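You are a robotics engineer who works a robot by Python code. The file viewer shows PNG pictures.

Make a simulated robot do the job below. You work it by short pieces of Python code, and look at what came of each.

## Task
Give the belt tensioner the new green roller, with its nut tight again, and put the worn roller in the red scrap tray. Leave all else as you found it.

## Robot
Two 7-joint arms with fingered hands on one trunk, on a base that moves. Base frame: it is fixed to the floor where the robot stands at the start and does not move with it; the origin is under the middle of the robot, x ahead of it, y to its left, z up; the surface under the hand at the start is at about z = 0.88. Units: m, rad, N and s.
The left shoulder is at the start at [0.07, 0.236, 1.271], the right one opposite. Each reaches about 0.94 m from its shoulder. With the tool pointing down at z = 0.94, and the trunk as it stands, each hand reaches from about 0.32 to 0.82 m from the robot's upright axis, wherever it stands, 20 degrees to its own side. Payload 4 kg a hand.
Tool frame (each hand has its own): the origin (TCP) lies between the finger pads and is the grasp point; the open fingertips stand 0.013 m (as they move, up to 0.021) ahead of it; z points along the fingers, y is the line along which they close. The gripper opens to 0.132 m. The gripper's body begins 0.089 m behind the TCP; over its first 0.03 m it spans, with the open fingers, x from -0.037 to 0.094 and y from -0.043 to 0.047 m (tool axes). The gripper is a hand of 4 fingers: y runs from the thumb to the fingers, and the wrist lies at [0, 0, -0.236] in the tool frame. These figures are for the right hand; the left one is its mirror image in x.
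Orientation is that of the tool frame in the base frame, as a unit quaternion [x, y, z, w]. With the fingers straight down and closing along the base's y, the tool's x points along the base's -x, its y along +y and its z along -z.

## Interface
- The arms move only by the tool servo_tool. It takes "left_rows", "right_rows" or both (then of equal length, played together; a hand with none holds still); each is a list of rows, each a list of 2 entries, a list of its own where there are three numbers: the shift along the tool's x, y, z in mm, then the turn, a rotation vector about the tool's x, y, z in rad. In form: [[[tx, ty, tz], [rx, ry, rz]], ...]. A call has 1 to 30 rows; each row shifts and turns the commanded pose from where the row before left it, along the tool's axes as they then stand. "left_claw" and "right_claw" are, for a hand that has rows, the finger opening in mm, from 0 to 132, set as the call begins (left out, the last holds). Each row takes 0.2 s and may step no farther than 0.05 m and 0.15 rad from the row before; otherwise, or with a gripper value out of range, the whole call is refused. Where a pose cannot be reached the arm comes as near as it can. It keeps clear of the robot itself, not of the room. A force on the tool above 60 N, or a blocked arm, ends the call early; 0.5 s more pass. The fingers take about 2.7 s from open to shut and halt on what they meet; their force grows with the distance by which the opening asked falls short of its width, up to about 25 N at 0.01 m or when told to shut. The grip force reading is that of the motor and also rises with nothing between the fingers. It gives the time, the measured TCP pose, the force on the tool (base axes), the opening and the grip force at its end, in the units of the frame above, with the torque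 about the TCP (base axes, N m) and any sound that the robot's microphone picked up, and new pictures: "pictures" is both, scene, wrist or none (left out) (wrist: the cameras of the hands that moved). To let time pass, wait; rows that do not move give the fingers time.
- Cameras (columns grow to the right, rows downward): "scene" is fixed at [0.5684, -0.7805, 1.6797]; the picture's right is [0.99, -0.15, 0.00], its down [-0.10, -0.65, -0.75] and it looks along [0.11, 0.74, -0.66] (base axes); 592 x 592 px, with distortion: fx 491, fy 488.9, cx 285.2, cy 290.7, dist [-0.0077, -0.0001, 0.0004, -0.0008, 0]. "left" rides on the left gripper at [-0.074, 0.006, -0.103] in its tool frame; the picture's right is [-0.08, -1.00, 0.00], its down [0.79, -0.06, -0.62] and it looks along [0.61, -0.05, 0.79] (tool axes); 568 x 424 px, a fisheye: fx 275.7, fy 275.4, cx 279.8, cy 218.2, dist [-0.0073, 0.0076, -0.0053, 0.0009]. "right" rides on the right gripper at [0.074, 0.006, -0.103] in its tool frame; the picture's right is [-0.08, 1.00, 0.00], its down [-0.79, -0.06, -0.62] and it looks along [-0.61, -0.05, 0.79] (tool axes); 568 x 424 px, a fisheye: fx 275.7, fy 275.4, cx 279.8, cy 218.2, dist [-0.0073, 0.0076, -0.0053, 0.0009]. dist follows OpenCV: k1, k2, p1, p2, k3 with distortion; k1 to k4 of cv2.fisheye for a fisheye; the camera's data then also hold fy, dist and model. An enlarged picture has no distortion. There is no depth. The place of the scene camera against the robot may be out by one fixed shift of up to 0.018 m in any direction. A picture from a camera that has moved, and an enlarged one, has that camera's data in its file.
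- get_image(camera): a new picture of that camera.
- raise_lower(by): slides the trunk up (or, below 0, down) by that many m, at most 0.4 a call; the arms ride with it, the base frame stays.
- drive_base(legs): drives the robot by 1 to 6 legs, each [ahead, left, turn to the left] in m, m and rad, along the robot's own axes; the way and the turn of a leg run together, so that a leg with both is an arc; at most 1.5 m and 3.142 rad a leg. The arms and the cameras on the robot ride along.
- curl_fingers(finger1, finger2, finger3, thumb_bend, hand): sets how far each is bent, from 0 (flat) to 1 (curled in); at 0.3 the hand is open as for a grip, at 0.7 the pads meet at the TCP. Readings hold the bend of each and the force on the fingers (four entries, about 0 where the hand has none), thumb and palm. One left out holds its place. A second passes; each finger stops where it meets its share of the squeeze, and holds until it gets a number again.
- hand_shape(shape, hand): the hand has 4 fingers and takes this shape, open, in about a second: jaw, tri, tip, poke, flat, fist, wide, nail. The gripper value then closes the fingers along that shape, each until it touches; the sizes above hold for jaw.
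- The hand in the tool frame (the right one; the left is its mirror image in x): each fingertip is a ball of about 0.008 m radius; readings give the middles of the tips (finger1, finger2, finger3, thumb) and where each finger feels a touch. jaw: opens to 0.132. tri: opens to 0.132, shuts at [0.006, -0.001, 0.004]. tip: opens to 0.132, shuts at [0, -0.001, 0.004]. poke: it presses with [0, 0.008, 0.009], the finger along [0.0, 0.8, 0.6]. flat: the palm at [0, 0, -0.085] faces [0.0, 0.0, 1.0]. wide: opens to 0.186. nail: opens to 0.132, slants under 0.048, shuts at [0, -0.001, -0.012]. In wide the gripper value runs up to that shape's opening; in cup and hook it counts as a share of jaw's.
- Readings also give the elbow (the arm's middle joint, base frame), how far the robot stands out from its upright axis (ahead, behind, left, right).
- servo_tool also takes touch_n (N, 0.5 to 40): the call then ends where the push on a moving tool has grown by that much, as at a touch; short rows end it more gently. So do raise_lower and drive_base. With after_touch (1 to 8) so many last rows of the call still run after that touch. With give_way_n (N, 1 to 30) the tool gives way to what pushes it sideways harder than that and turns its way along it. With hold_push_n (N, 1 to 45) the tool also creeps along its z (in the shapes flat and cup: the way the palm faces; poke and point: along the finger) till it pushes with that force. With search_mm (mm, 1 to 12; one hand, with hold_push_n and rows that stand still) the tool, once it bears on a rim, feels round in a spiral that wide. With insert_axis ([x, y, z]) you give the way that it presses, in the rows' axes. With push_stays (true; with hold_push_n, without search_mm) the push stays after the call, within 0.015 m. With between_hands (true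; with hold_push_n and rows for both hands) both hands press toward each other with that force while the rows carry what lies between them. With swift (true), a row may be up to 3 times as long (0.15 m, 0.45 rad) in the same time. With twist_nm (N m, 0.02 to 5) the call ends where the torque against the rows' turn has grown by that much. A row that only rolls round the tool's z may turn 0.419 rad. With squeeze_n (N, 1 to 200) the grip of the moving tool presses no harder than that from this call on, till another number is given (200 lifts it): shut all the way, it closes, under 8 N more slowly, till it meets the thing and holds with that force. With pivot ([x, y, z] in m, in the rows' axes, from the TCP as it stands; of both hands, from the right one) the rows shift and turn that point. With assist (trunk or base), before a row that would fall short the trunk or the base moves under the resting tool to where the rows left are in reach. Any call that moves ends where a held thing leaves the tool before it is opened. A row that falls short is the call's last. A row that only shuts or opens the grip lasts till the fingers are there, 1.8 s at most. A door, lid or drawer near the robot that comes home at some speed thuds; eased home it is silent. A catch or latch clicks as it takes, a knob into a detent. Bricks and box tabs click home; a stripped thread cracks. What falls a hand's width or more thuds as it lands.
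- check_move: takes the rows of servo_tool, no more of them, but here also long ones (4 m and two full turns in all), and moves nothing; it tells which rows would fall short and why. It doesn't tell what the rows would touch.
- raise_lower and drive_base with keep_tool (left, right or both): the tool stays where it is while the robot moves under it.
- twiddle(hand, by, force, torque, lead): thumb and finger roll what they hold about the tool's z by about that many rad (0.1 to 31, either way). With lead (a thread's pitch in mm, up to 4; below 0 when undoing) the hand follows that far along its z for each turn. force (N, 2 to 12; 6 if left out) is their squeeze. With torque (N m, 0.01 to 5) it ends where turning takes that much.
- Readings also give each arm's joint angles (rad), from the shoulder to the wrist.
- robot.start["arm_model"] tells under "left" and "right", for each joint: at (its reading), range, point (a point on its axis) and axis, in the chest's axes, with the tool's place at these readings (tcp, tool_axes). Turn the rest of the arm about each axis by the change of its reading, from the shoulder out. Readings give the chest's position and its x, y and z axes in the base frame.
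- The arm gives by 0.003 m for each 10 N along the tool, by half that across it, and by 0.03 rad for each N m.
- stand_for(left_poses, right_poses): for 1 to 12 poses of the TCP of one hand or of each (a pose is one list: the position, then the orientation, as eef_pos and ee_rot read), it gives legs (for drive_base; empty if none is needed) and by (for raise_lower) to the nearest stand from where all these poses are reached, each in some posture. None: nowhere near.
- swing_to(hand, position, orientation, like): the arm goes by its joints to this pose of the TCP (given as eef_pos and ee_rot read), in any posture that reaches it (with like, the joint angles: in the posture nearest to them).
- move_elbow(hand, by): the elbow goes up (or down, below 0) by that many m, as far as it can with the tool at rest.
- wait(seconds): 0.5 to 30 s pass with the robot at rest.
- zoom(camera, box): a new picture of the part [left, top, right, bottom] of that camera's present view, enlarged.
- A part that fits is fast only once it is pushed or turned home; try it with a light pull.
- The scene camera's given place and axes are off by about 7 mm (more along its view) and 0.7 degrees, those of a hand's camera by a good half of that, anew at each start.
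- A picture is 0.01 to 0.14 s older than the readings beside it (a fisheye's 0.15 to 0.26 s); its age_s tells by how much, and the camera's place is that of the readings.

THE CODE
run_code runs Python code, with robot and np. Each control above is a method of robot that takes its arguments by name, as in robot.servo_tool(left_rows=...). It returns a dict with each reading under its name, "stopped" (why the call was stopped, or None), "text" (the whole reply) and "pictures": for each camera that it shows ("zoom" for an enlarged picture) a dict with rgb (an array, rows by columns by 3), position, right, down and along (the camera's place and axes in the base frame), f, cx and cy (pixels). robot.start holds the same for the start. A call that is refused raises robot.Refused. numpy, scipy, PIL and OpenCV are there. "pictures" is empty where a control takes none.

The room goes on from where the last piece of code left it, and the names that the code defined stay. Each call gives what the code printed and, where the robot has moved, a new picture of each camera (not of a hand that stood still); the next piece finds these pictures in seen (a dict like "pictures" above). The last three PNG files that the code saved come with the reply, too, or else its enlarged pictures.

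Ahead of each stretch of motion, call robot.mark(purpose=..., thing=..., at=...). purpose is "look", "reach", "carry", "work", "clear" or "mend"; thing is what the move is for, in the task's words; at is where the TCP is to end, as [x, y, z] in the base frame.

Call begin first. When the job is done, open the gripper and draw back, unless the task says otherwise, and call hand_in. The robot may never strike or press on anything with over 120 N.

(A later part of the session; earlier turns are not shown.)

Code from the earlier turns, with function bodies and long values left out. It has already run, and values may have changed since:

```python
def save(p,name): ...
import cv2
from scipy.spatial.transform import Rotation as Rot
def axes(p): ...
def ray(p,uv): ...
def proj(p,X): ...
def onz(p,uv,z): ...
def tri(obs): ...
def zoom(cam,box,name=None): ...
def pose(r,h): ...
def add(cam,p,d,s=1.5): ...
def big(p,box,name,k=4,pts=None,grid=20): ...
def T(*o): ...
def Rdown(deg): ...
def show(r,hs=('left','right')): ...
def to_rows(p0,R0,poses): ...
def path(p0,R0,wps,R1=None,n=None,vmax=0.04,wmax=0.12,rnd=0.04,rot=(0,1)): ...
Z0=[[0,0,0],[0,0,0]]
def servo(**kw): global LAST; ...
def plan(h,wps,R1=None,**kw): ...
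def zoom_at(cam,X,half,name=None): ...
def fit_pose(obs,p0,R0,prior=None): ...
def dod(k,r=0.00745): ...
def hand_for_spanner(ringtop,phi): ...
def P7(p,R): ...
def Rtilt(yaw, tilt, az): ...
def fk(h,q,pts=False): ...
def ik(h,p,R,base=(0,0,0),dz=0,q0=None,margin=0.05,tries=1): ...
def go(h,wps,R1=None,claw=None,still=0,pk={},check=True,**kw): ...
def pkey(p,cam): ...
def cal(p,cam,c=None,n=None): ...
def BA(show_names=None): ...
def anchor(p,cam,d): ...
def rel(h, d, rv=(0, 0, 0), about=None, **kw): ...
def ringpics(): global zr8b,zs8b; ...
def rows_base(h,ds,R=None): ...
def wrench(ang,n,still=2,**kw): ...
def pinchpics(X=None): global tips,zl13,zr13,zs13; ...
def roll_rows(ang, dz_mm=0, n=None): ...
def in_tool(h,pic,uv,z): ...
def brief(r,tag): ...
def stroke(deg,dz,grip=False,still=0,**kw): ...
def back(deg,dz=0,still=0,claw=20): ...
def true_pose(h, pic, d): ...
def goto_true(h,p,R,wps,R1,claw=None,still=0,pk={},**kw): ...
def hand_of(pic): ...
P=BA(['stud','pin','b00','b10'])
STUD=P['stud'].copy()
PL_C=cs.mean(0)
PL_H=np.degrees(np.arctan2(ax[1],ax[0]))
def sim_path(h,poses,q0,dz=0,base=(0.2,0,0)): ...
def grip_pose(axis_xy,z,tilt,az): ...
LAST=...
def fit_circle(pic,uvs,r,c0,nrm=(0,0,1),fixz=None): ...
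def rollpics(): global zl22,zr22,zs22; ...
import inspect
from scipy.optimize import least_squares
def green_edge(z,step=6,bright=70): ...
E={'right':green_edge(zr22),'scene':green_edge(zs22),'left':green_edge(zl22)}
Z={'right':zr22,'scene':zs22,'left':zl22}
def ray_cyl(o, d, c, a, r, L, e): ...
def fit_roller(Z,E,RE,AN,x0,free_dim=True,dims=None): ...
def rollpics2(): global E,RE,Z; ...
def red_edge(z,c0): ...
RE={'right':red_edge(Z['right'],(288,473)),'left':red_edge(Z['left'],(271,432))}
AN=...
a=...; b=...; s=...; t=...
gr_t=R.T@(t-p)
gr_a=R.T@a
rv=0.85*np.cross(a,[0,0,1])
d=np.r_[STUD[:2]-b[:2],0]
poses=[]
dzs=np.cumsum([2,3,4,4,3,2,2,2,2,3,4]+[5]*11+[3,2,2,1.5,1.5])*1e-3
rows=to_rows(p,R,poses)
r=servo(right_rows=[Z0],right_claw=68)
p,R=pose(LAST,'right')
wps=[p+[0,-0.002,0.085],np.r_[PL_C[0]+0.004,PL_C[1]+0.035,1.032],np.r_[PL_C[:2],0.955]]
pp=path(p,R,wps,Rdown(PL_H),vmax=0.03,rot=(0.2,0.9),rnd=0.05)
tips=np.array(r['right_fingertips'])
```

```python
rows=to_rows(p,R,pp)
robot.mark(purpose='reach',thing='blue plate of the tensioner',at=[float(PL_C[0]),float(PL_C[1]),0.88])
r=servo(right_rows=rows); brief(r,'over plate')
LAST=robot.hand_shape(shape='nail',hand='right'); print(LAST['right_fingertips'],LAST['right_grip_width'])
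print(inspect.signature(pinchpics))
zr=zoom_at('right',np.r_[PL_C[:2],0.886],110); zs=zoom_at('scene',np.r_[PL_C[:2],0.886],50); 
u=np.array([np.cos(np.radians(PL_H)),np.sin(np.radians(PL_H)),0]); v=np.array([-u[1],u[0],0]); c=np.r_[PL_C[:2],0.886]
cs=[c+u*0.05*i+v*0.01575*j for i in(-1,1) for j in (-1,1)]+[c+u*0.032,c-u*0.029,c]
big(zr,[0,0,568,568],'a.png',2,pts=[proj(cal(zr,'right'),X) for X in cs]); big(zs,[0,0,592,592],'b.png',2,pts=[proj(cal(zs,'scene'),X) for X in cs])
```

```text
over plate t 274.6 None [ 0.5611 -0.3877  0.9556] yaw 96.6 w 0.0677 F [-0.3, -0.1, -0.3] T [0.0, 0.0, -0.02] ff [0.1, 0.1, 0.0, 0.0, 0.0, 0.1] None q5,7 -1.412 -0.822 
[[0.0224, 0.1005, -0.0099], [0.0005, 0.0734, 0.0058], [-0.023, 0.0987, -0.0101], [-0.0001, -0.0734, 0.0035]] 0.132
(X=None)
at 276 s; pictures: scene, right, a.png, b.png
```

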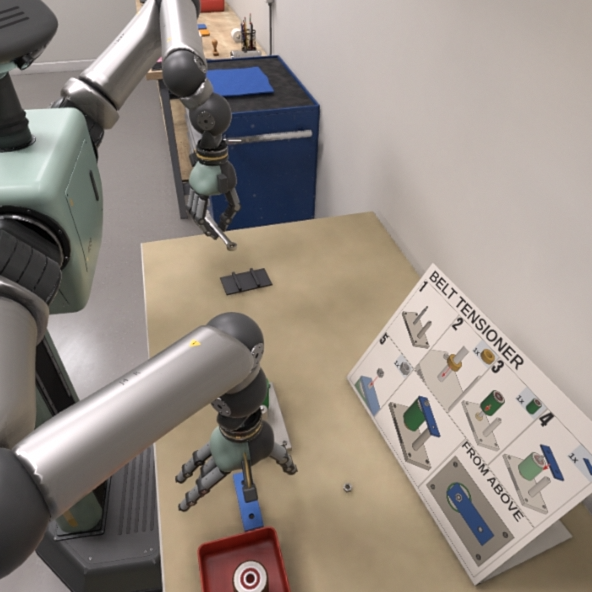

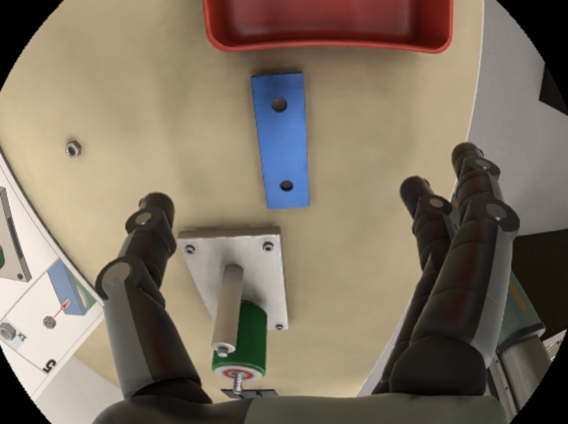

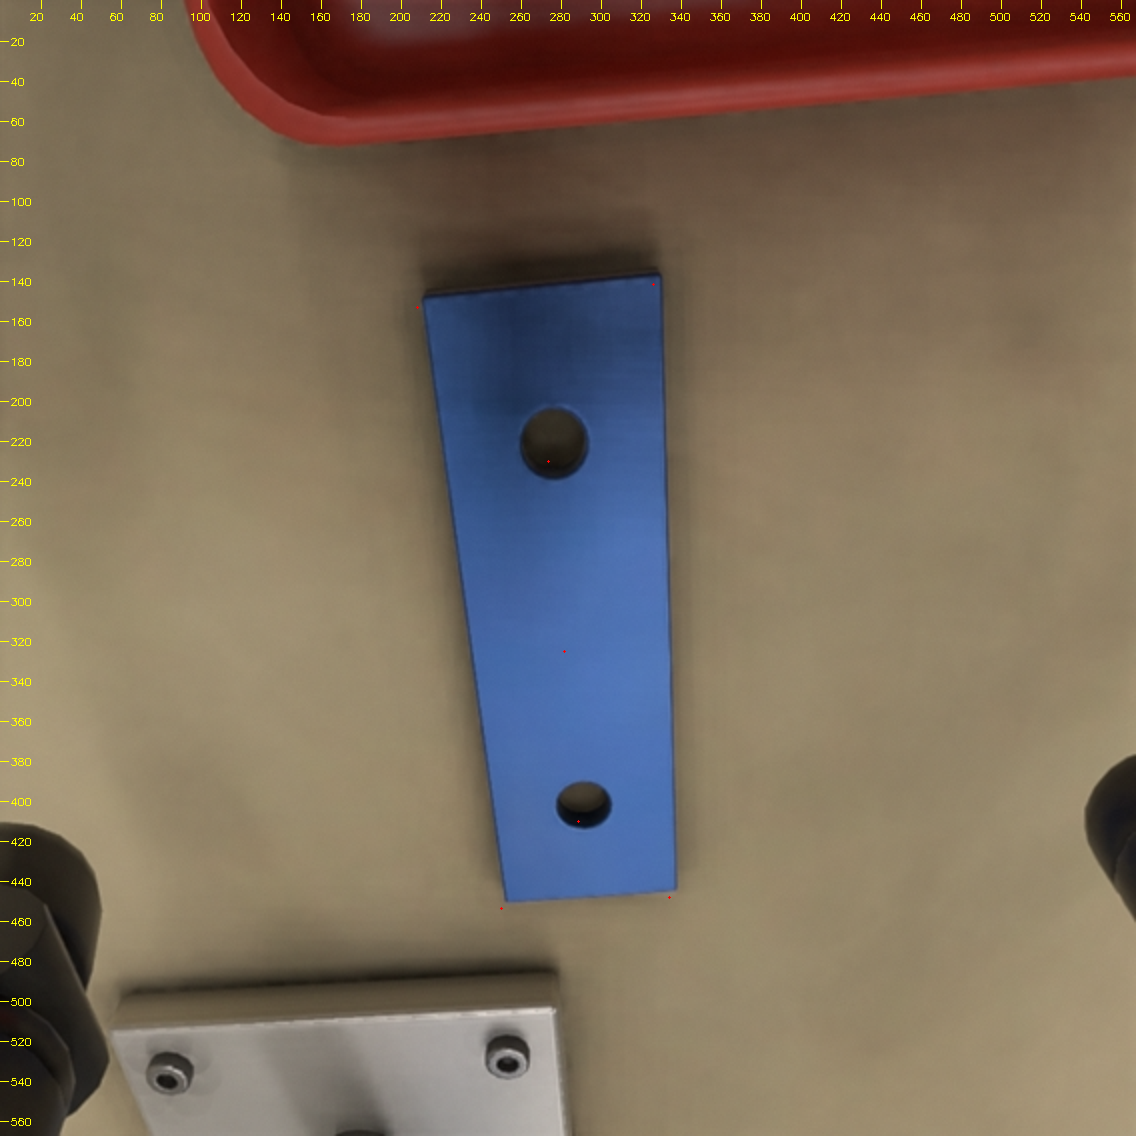

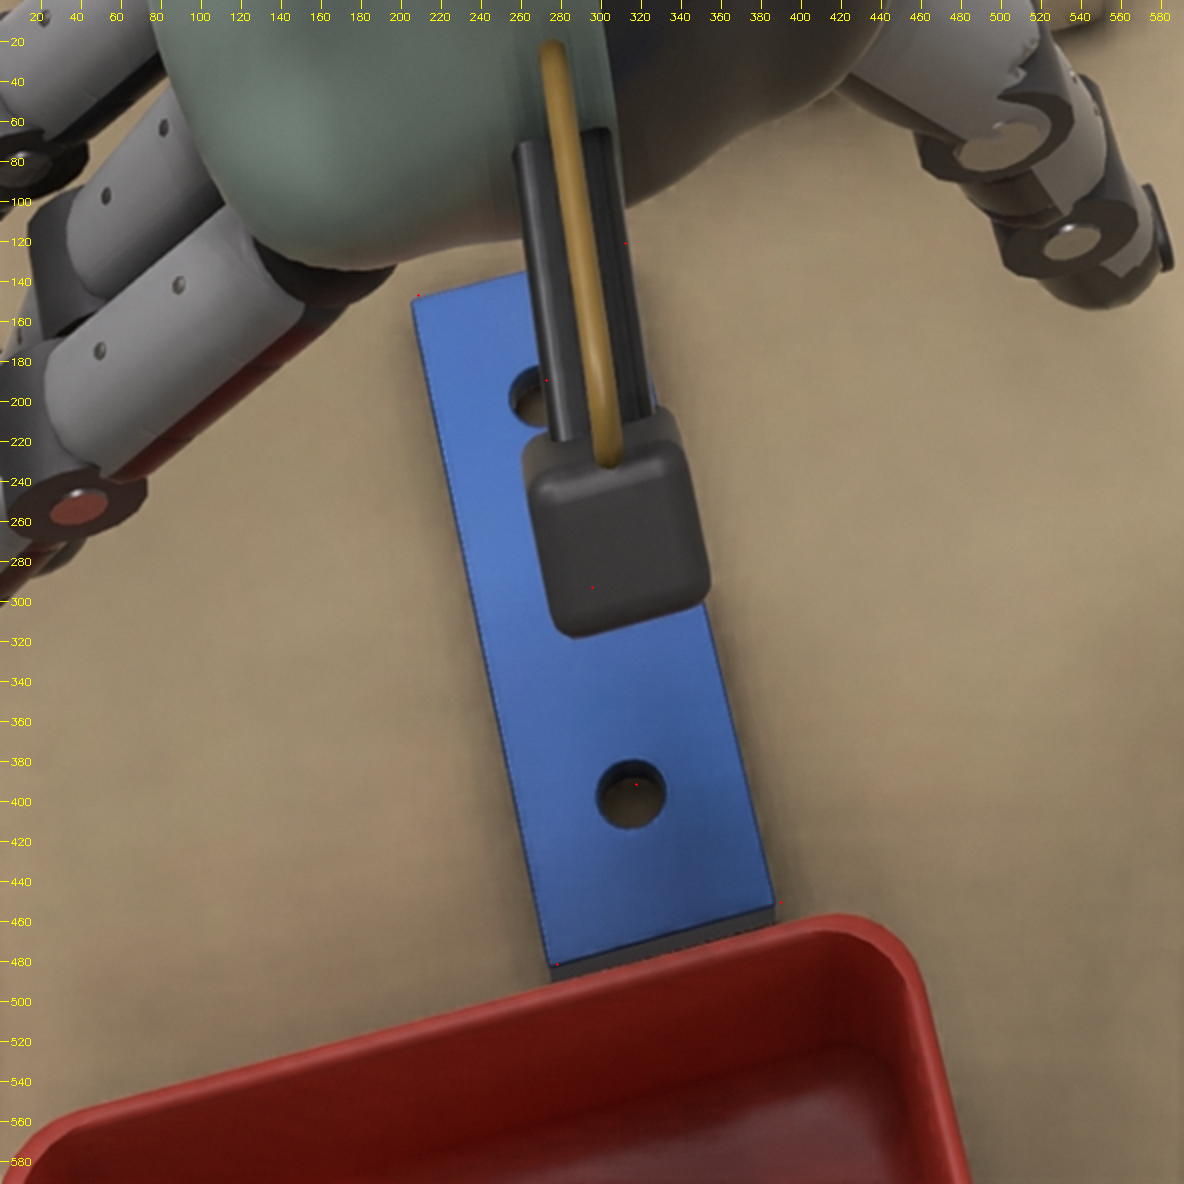

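```python
q=cal(zr,'right'); p,R=pose(LAST,'right')
C=np.array([onz(q,uv,0.886) for uv in [(211.3,147.7),(330,136.3),(253,450),(338,444)]]); H=np.array([onz(q,uv,0.886) for uv in [(277,220.5),(291.7,401.7)]])
print(C,H); print('w',np.linalg.norm(C[0]-C[1]),np.linalg.norm(C[2]-C[3]),'l',np.linalg.norm(C[0]-C[2]),np.linalg.norm(C[1]-C[3]),'holes',np.linalg.norm(H[0]-H[1]),'ends',np.linalg.norm(H[0]-C[:2].mean(0)),np.linalg.norm(H[1]-C[2:].mean(0)))
d=H[1]-H[0]; print('centre',C.mean(0),'heading',np.degrees(np.arctan2(d[1],d[0])))
print('bolts',onz(q,(253.5,530),0.8953)-P['b00'],onz(q,(84,539),0.8955)-P['b10'])
qs=cal(zs,'scene'); print([onz(qs,uv,0.886) for uv in [(387,452.5),(274,482.5),(205,150),(315.3,396)]])
print('hole d',np.linalg.norm(onz(q,(259.7,222),0.886)-onz(q,(294.3,219),0.886)),np.linalg.norm(onz(q,(277.8,402.5),0.886)-onz(q,(305.7,401),0.886)))
print(p,R)
```

```text
[[ 0.5814 -0.4357  0.886 ]
 [ 0.5501 -0.4394  0.886 ]
 [ 0.5696 -0.3368  0.886 ]
 [ 0.5382 -0.3406  0.886 ]] [[ 0.5633 -0.418   0.886 ]
 [ 0.5562 -0.3582  0.886 ]]
w 0.03142960549853556 0.03164560072395743 l 0.09957292116832518 0.09946099418020203 holes 0.06023506490406941 ends 0.019645459506339318 0.01963653176652991
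centre [ 0.5598 -0.3881  0.886 ] heading 96.79894014942374
bolts [-0.0005 -0.001   0.0001] [-0.0005 -0.0005 -0.0001]
[array([ 0.5814, -0.4348,  0.886 ]), array([ 0.55  , -0.4382,  0.886 ]), array([ 0.5384, -0.3395,  0.886 ]), array([ 0.5635, -0.4166,  0.886 ])]
hole d 0.009893501682017698 0.009782058956736258
[ 0.5609 -0.3877  0.9556] [[ 0.1158 -0.9933 -0.001 ]
 [-0.9933 -0.1158 -0.0071]
 [ 0.007   0.0018 -1.    ]]
at 276 s; pictures: none, as the robot has not moved
```

```python
PL_C=np.array([0.5598,-0.3880,0.886]); PL_H=96.8
r=go('right',[np.r_[PL_C[:2],0.902]],Rdown(PL_H),claw=42,still=4,pk=dict(n=9),touch_n=3); brief(r,'near')
zr=zoom('right',[170,110,410,350],'a.png')
p,R=pose(LAST,'right'); print(p+np.array(r['right_fingertips'])@R.T)
```

```text
t 278.9 stopped: None
right [ 0.56   -0.3864  0.9012] yaw 96.65 z [ 0.0012  0.0043 -1.    ] F [-0.9, -0.5, -0.6] T [0.03, 0.01, 0.0] w 0.0415 gf 0.0 ff [0.0, 0.0, 0.0, 0.0, 0.0, 0.1]
   tips [[0.0229, 0.0988, -0.0092], [-0.001, 0.0291, -0.0111], [-0.0227, 0.0985, -0.0091], [0.0008, -0.0313, -0.0115]] q [1.998, 1.381, -2.265, 2.236, -1.3, -0.105, -0.876]
   | left_mean force: [-0.1, 0.21, -0.53]
   | left_touch: [[-0.0236, 0.0059, 0.0039], [-0.0001, 0.0055, 0.0058], [0.0226, 0.0046, 0.0048], [-0.0002, -0.0079, 0.0035]]
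   | right_mean force: [-0.22, -0.24, -0.26]
   | right joints allow a turn about the tool's z of: [3.84, -2.094]
near t 278.9 None [ 0.56   -0.3864  0.9012] yaw 96.6 w 0.0415 F [-0.9, -0.5, -0.6] T [0.03, 0.01, 0.0] ff [0.0, 0.0, 0.0, 0.0, 0.0, 0.1] None q5,7 -1.3 -0.876 
[[ 0.4645 -0.4206  0.9101]
 [ 0.531  -0.3888  0.9123]
 [ 0.4595 -0.3753  0.9102]
 [ 0.5912 -0.3836  0.9127]]
at 279 s; pictures: scene, right, a.png
```

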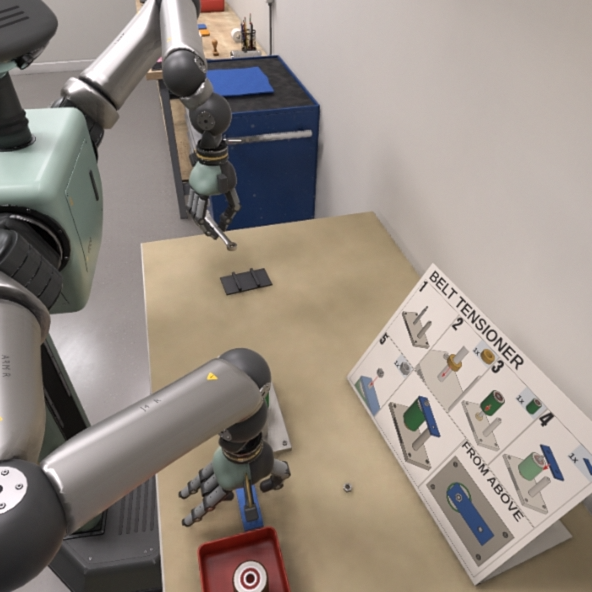

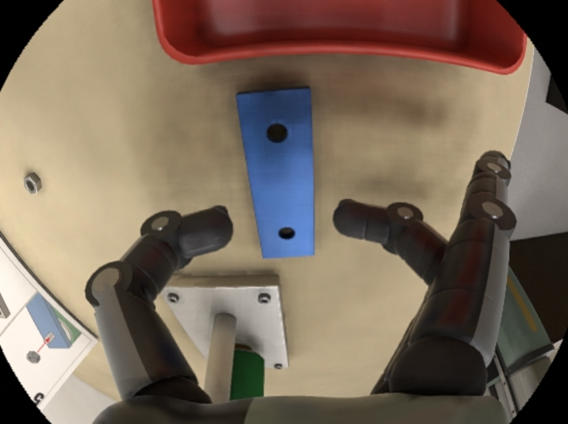

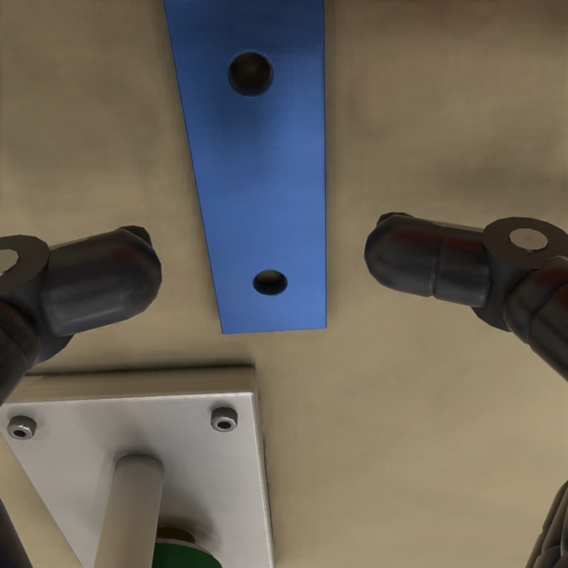

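```python
q=cal(zr,'right'); p,R=pose(LAST,'right')
H=np.array([onz(q,uv,0.886) for uv in [(250.7,73.5),(270,282.5)]]); print(H,np.linalg.norm(H[1]-H[0]),H.mean(0),'in tool',R.T@(H.mean(0)-p),np.degrees(np.arctan2(*(H[1]-H[0])[1::-1])))
big(zr,[60,180,480,340],'a.png',3,pts=[proj(q,p+R@np.array(x)) for x in LAST['right_fingertips']]+[proj(q,p+R@np.array([0,y,-0.003])) for y in np.arange(-0.03,0.031,0.005)])
for uv in [(161.5,262),(364,250)]:
    o,d=ray(q,uv); X=o+d*((p-o)@R[:,0])/(d@R[:,0]); print(R.T@(X-p))
print(robot.check_move(right_rows=rows_base('right',[(0,0,-26)]))['text'])
```

```text
[[ 0.5643 -0.4181  0.886 ]
 [ 0.5573 -0.3582  0.886 ]] 0.06028842612815663 [ 0.5608 -0.3881  0.886 ] in tool [ 0.0019 -0.0006  0.0152] 96.69253566506617
[-0.     -0.0231 -0.0075]
[ 0.      0.0212 -0.008 ]
every row is in reach
right fingertips at the last pose, as now bent (base frame): [[0.465, -0.421, 0.885], [0.532, -0.39, 0.887], [0.459, -0.376, 0.885], [0.591, -0.383, 0.888]]
at 279 s; pictures: scene, a.png
```

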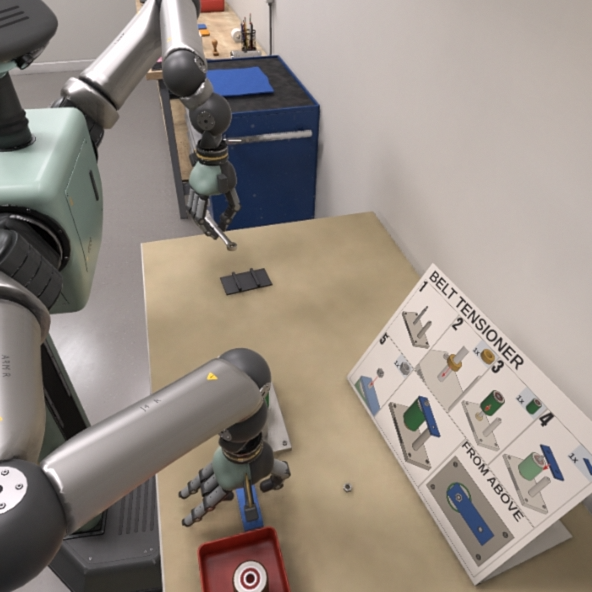

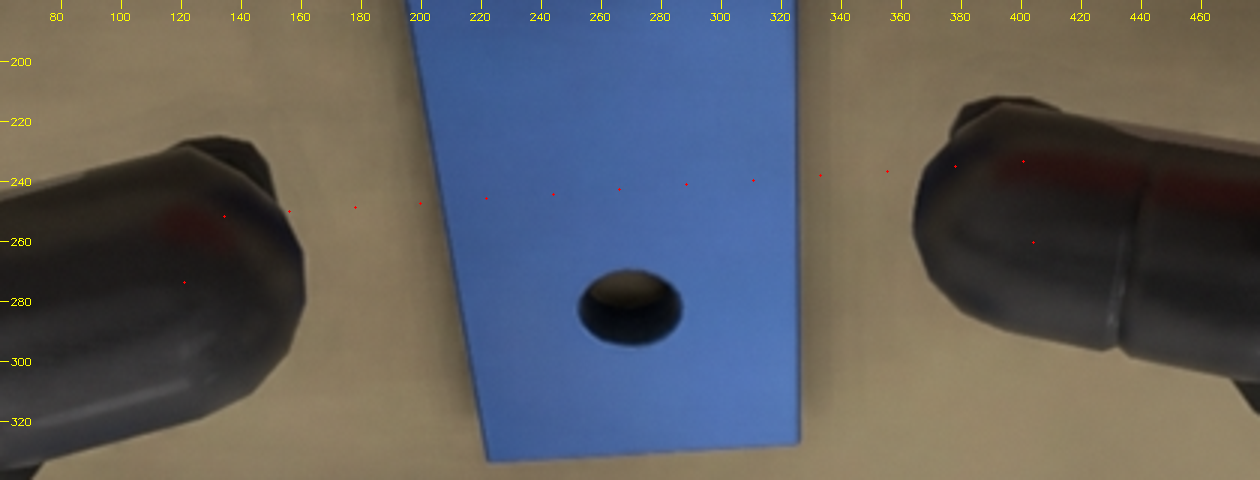

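```python
rows=[[[0.5,0.1,3],[-0.005,0,0]],[[0.7,0.1,5],[-0.008,0,0]],[[0.5,0.1,5],[-0.007,0,0]],[[0.2,0,4],[0,0,0]],[[0,0,3],[0,0,0]],[[0,0,1.5],[0,0,0]]]
r=servo(right_rows=rows,touch_n=3); brief(r,'down')
r=servo(right_rows=[Z0]*5,hold_push_n=3); brief(r,'press'); print(r['right_fingertips'])
print(r['text'].split('\n')[0:3])
zr=zoom('right',[190,120,390,320],'a.png')
```

```text
down t 280.5 None [ 0.5604 -0.3884  0.8806] yaw 96.6 w 0.0415 F [-0.7, 0.0, -0.3] T [-0.01, -0.01, -0.02] ff [0.0, 0.0, 0.0, 0.0, 0.0, 0.0] None q5,7 -1.258 -0.892 
press t 281.7 None [ 0.5607 -0.3889  0.8772] yaw 96.7 w 0.0422 F [1.4, -1.6, 3.0] T [0.01, -0.04, -0.04] ff [0.2, 0.0, 0.1, 0.1, 2.9, 0.1] [None, None, None, [0.0, -0.0318, -0.0022]] q5,7 -1.248 -0.895 
[[0.0229, 0.0988, -0.0092], [-0.001, 0.0291, -0.0111], [-0.0227, 0.0985, -0.0091], [0.0008, -0.0313, -0.0115]]
['t: 281.7', 'left_eef_pos: [0.5488, 0.1003, 1.1088]', 'left_ee_rot: [0.82, -0.571, -0.006, 0.034]']
at 282 s; pictures: scene, right, a.png
```

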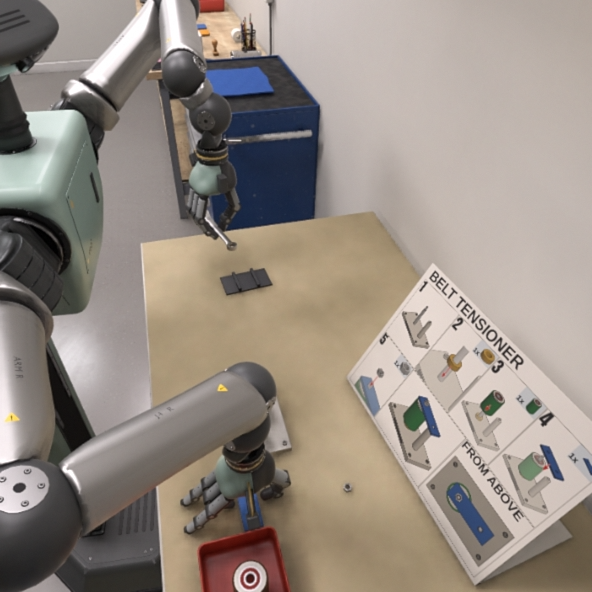

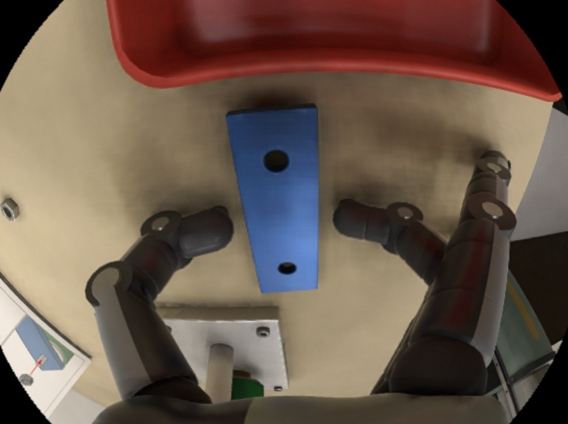

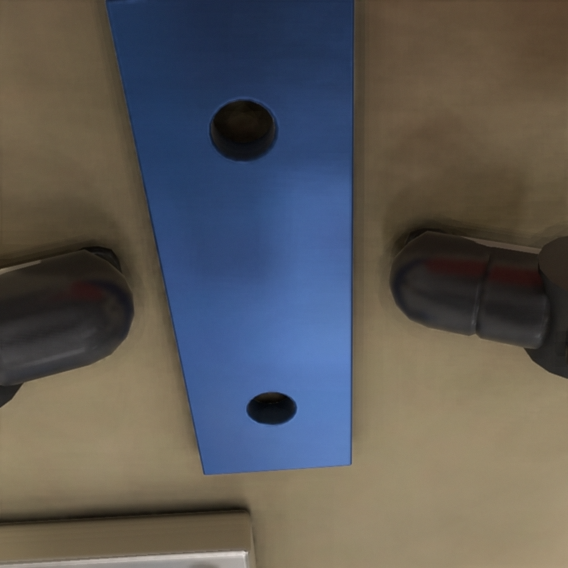

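```python
r=servo(right_rows=[Z0],right_claw=0,squeeze_n=6,hold_push_n=3); brief(r,'shut'); print(r['right_fingertips'])
if 0.024<r['right_grip_width']<0.036 and min(r['right_finger forces'][1],r['right_finger forces'][4])>2:
    robot.mark(purpose='carry',thing='blue plate of the tensioner',at=[0.5975,-0.241,0.968])
    r=servo(right_rows=rows_base('right',[(0,0,4),(0,0,8),(0,0,8),(0,0,8)])+[Z0]*3); brief(r,'lift'); print(r['right_fingertips'],r['right_mean force'])
zr=zoom('right',[170,90,410,330],'a.png'); zs=zoom_at('scene',pose(LAST,'right')[0],50,'b.png')
```

```text
shut t 283.0 None [ 0.5596 -0.3877  0.8774] yaw 96.8 w 0.0276 F [0.1, 0.1, 4.0] T [-0.02, 0.13, -0.01] ff [0.7, 2.4, 1.4, 0.0, 4.1, 0.0] [[0.023, 0.0984, -0.0012], [-0.0004, 0.014, -0.0085], [-0.0226, 0.0964, -0.0014], [0.0, -0.0191, -0.0082]] q5,7 -1.25 -0.895 
[[0.0232, 0.0977, -0.0069], [-0.0003, 0.0195, -0.011], [-0.0227, 0.0982, -0.0078], [-0.0001, -0.0241, -0.0122]]
lift t 284.9 None [ 0.5588 -0.3877  0.9043] yaw 96.6 w 0.0239 F [-0.5, 0.8, -0.8] T [0.01, 0.0, 0.01] ff [0.0, 5.2, 0.0, 0.1, 5.1, 0.1] [None, [0.0, 0.0145, -0.0038], None, [0.0004, -0.0188, -0.004]] q5,7 -1.353 -0.874 
[[0.0227, 0.0876, -0.0001], [0.0003, 0.0193, -0.0108], [-0.0228, 0.0811, 0.0018], [-0.0005, -0.0243, -0.0126]] [-0.04, 0.16, -0.21]
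at 285 s; pictures: scene, right, a.png, b.png
```

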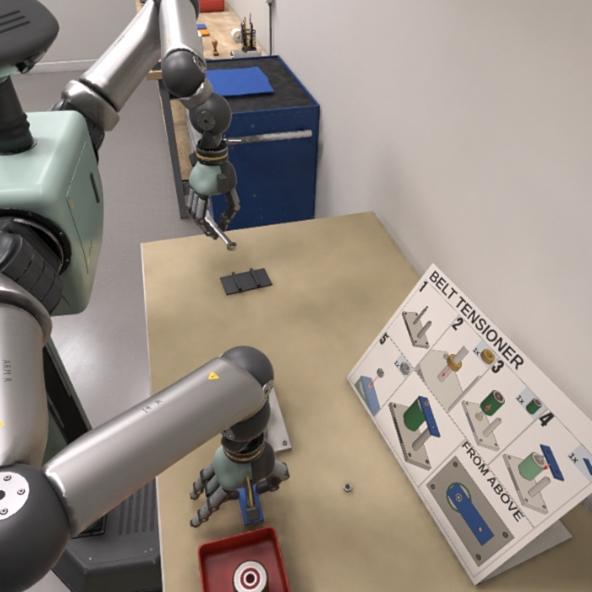

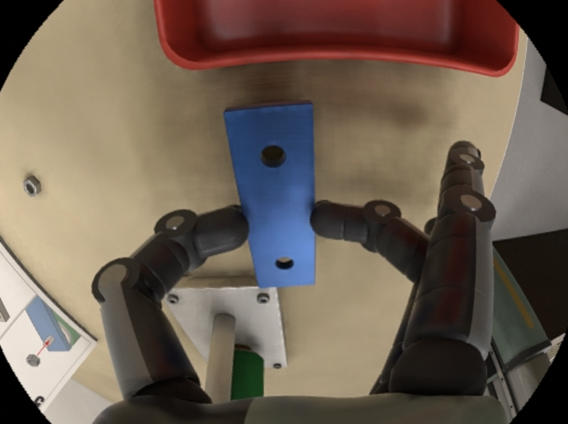

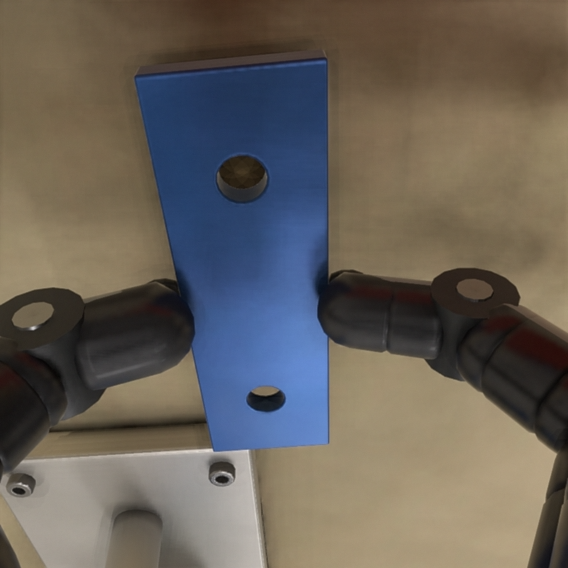

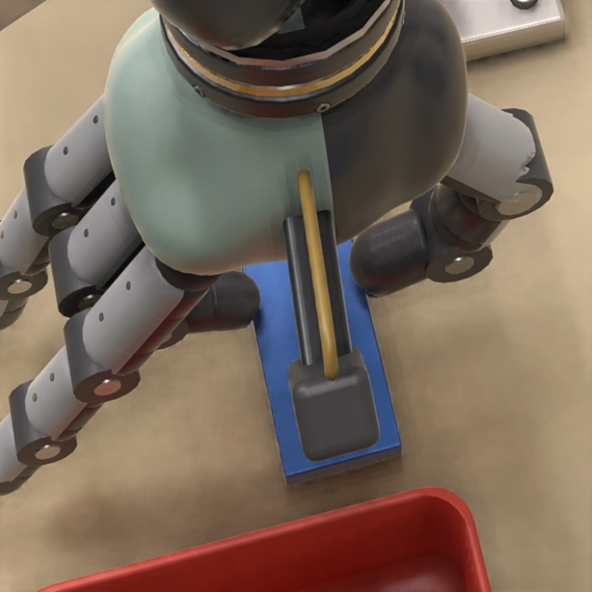

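```python
PLM=np.array([[-0.0498,-0.0158,0],[-0.0498,0.0158,0],[0.0498,-0.0158,0],[0.0498,0.0158,0],[-0.03,0,0],[0.03,0,0]])
def plate_fit(obs,c0,h0):
    # obs: list of (pic, index, uv)
    def mk(x): return x[:3],Rot.from_rotvec(x[3:]).as_matrix()@Rot.from_euler('z',h0,degrees=True).as_matrix()
    def res(x):
        c,Rp=mk(x); return np.concatenate([(proj(q,c+Rp@PLM[i])-uv)*np.linalg.norm(c-q['position'])/q['f']*1e4 for q,i,uv in obs])
    s=least_squares(res,np.r_[c0,0,0,0],x_scale=0.001); c,Rp=mk(s.x)
    print('centre',c,'heading %.2f pitch(+y end up) %.2f roll(-x side up) %.2f'%(np.degrees(np.arctan2(Rp[1,0],Rp[0,0])),np.degrees(Rp[2,0]),np.degrees(Rp[2,1])),'res 0.1mm',np.round(s.fun,1))
    return c,Rp
q=cal(zr,'right'); p,R=pose(LAST,'right')
c,Rp=plate_fit([(q,i,uv) for i,uv in enumerate([(135.5,76),(327,58),(214,451),(329,443),(242.5,178),(266,399)])],p,96.8)
pl_c=R.T@(c-p); pl_R=R.T@Rp; print(pl_c,pl_R)
big(zr,[100,30,380,480],'a.png',3,pts=[proj(q,c+Rp@m) for m in PLM]); big(zs,[200,200,450,520],'b.png',3,pts=[proj(cal(zs,'scene'),c+Rp@m) for m in PLM])
```

```text
centre [ 0.5609 -0.3885  0.9094] heading 96.76 pitch(+y end up) 0.18 roll(-x side up) -0.12 res 0.1mm [-0.1 -0.2 -0.  -0.3  0.1  0.6 -0.2  0.7  0.1  1.   0.  -1.9]
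[ 0.001  -0.0019 -0.0051] [[-1.      0.002  -0.0021]
 [ 0.002   0.9998  0.0202]
 [ 0.0021  0.0202 -0.9998]]
at 285 s; pictures: a.png, b.png
```

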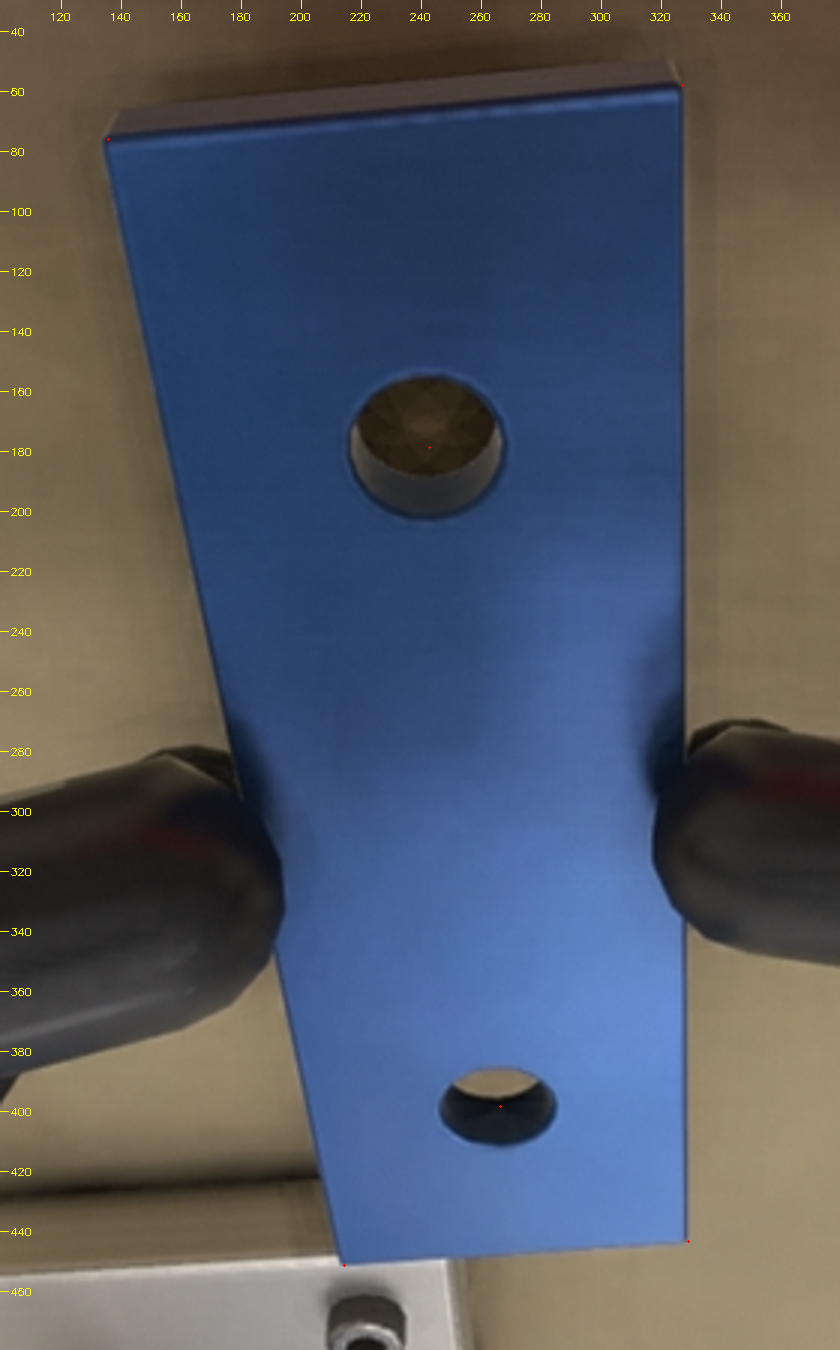

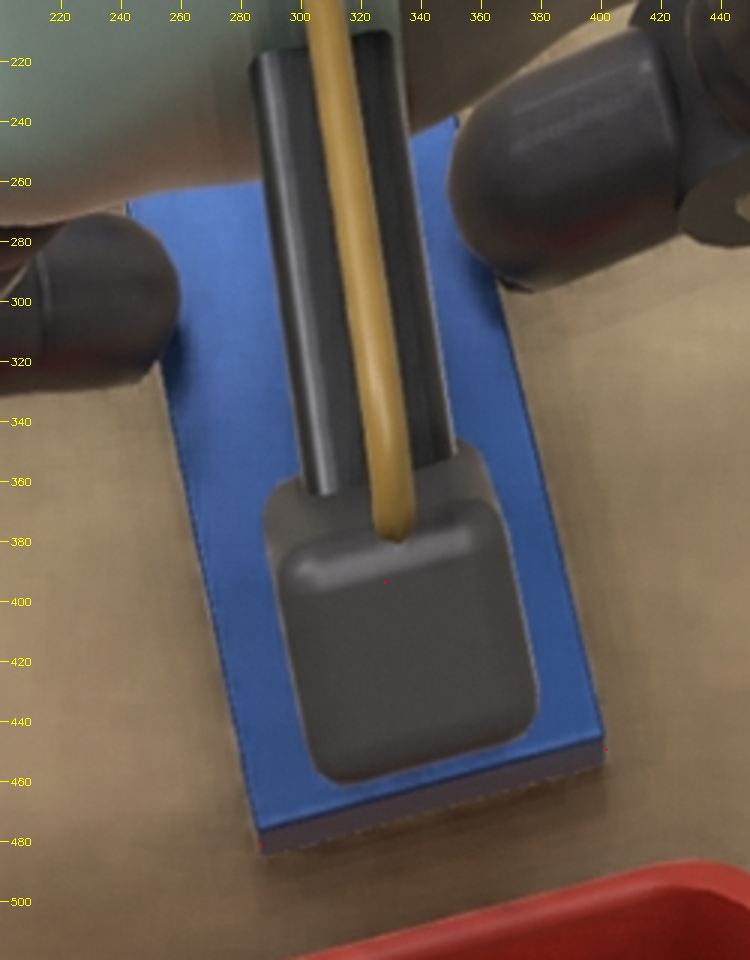

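```python
d=STUD-P['pin']; MH=np.degrees(np.arctan2(d[1],d[0])); MC=(STUD+P['pin'])/2
def hand_for_plate(ztop):
    Rt=Rot.from_euler('z',MH,degrees=True).as_matrix()@pl_R.T; return np.r_[MC[:2],ztop]-Rt@pl_c,Rt
pt,Rt=hand_for_plate(0.9995); print(pt,MH)
p,R=pose(LAST,'right')
wps=[np.r_[p[0]+0.004,p[1]+0.012,1.012],np.r_[pt[0]-0.003,pt[1]-0.012,1.008],pt]
for q_,Rq in path(p,R,wps,Rt,vmax=0.022,rnd=0.05):
    cc=q_+Rq@pl_c; print(np.round([cc[0],cc[1]+0.05,cc[2]-0.006],3),end=' ')
r=go('right',wps,Rt,still=4,pk=dict(vmax=0.022,rnd=0.05)); brief(r,'hover')
def platepics():
    global zr,zs,zl
    zr=zoom('right',[170,90,410,330]); zs=zoom_at('scene',MC,45); zl=zoom_at('left',MC,45)
    p,R=pose(LAST,'right'); c=p+R@pl_c; Rp=R@pl_R
    for z,cam,n in ((zr,'right','a'),(zs,'scene','b'),(zl,'left','c')):
        big(z,[0,0,568,568],n+'.png',2,pts=[proj(cal(z,cam),X) for X in [c+Rp@m for m in PLM]+[STUD,P['pin'],P['b00'],P['b10'],P['b01'],P['b11']]])
platepics()
```

```text
[ 0.5951 -0.2406  0.9944] 95.58145461582569
[ 0.561 -0.338  0.909] [ 0.562 -0.336  0.924] [ 0.563 -0.334  0.946] [ 0.563 -0.331  0.967] [ 0.565 -0.324  0.988] [ 0.569 -0.309  1.003] [ 0.574 -0.289  1.009] [ 0.579 -0.268  1.009] [ 0.584 -0.247  1.008] [ 0.589 -0.226  1.007] [ 0.594 -0.205  1.003] [ 0.597 -0.194  0.997] [ 0.597 -0.191  0.994] t 288.5 stopped: None
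right [ 0.5964 -0.24    0.9941] yaw 95.67 z [-0.0172  0.0048 -0.9998] F [-0.8, -0.2, -0.2] T [-0.01, -0.03, 0.02] w 0.0239 gf 6.0 ff [0.0, 5.0, 0.0, 0.0, 5.0, 0.1]
   tips [[0.0227, 0.0876, -0.0001], [0.0003, 0.0193, -0.0108], [-0.0234, 0.079, 0.0039], [-0.0005, -0.0243, -0.0126]] q [2.182, 0.876, -2.178, 2.325, -1.227, 0.209, -0.305]
   | left_mean force: [0.31, -0.18, -0.57]
   | left_touch: [[-0.0229, 0.0063, 0.004], [-0.0003, 0.0057, 0.0046], [0.0228, 0.0061, 0.0052], [0.0006, -0.0079, 0.0041]]
   | right_mean force: [0.27, 0.23, -0.71]
   | right_touch: [-, [-0.0001, 0.0141, -0.0045], -, [0.0, -0.0176, -0.0042]]
   | right joints allow a turn about the tool's z of: [3.316, -2.618]
hover t 288.5 None [ 0.5964 -0.24    0.9941] yaw 95.7 w 0.0239 F [-0.8, -0.2, -0.2] T [-0.01, -0.03, 0.02] ff [0.0, 5.0, 0.0, 0.0, 5.0, 0.1] [None, [-0.0001, 0.0141, -0.0045], None, [0.0, -0.0176, -0.0042]] q5,7 -1.227 -0.305
at 289 s; pictures: scene, right, a.png, b.png, c.png
```

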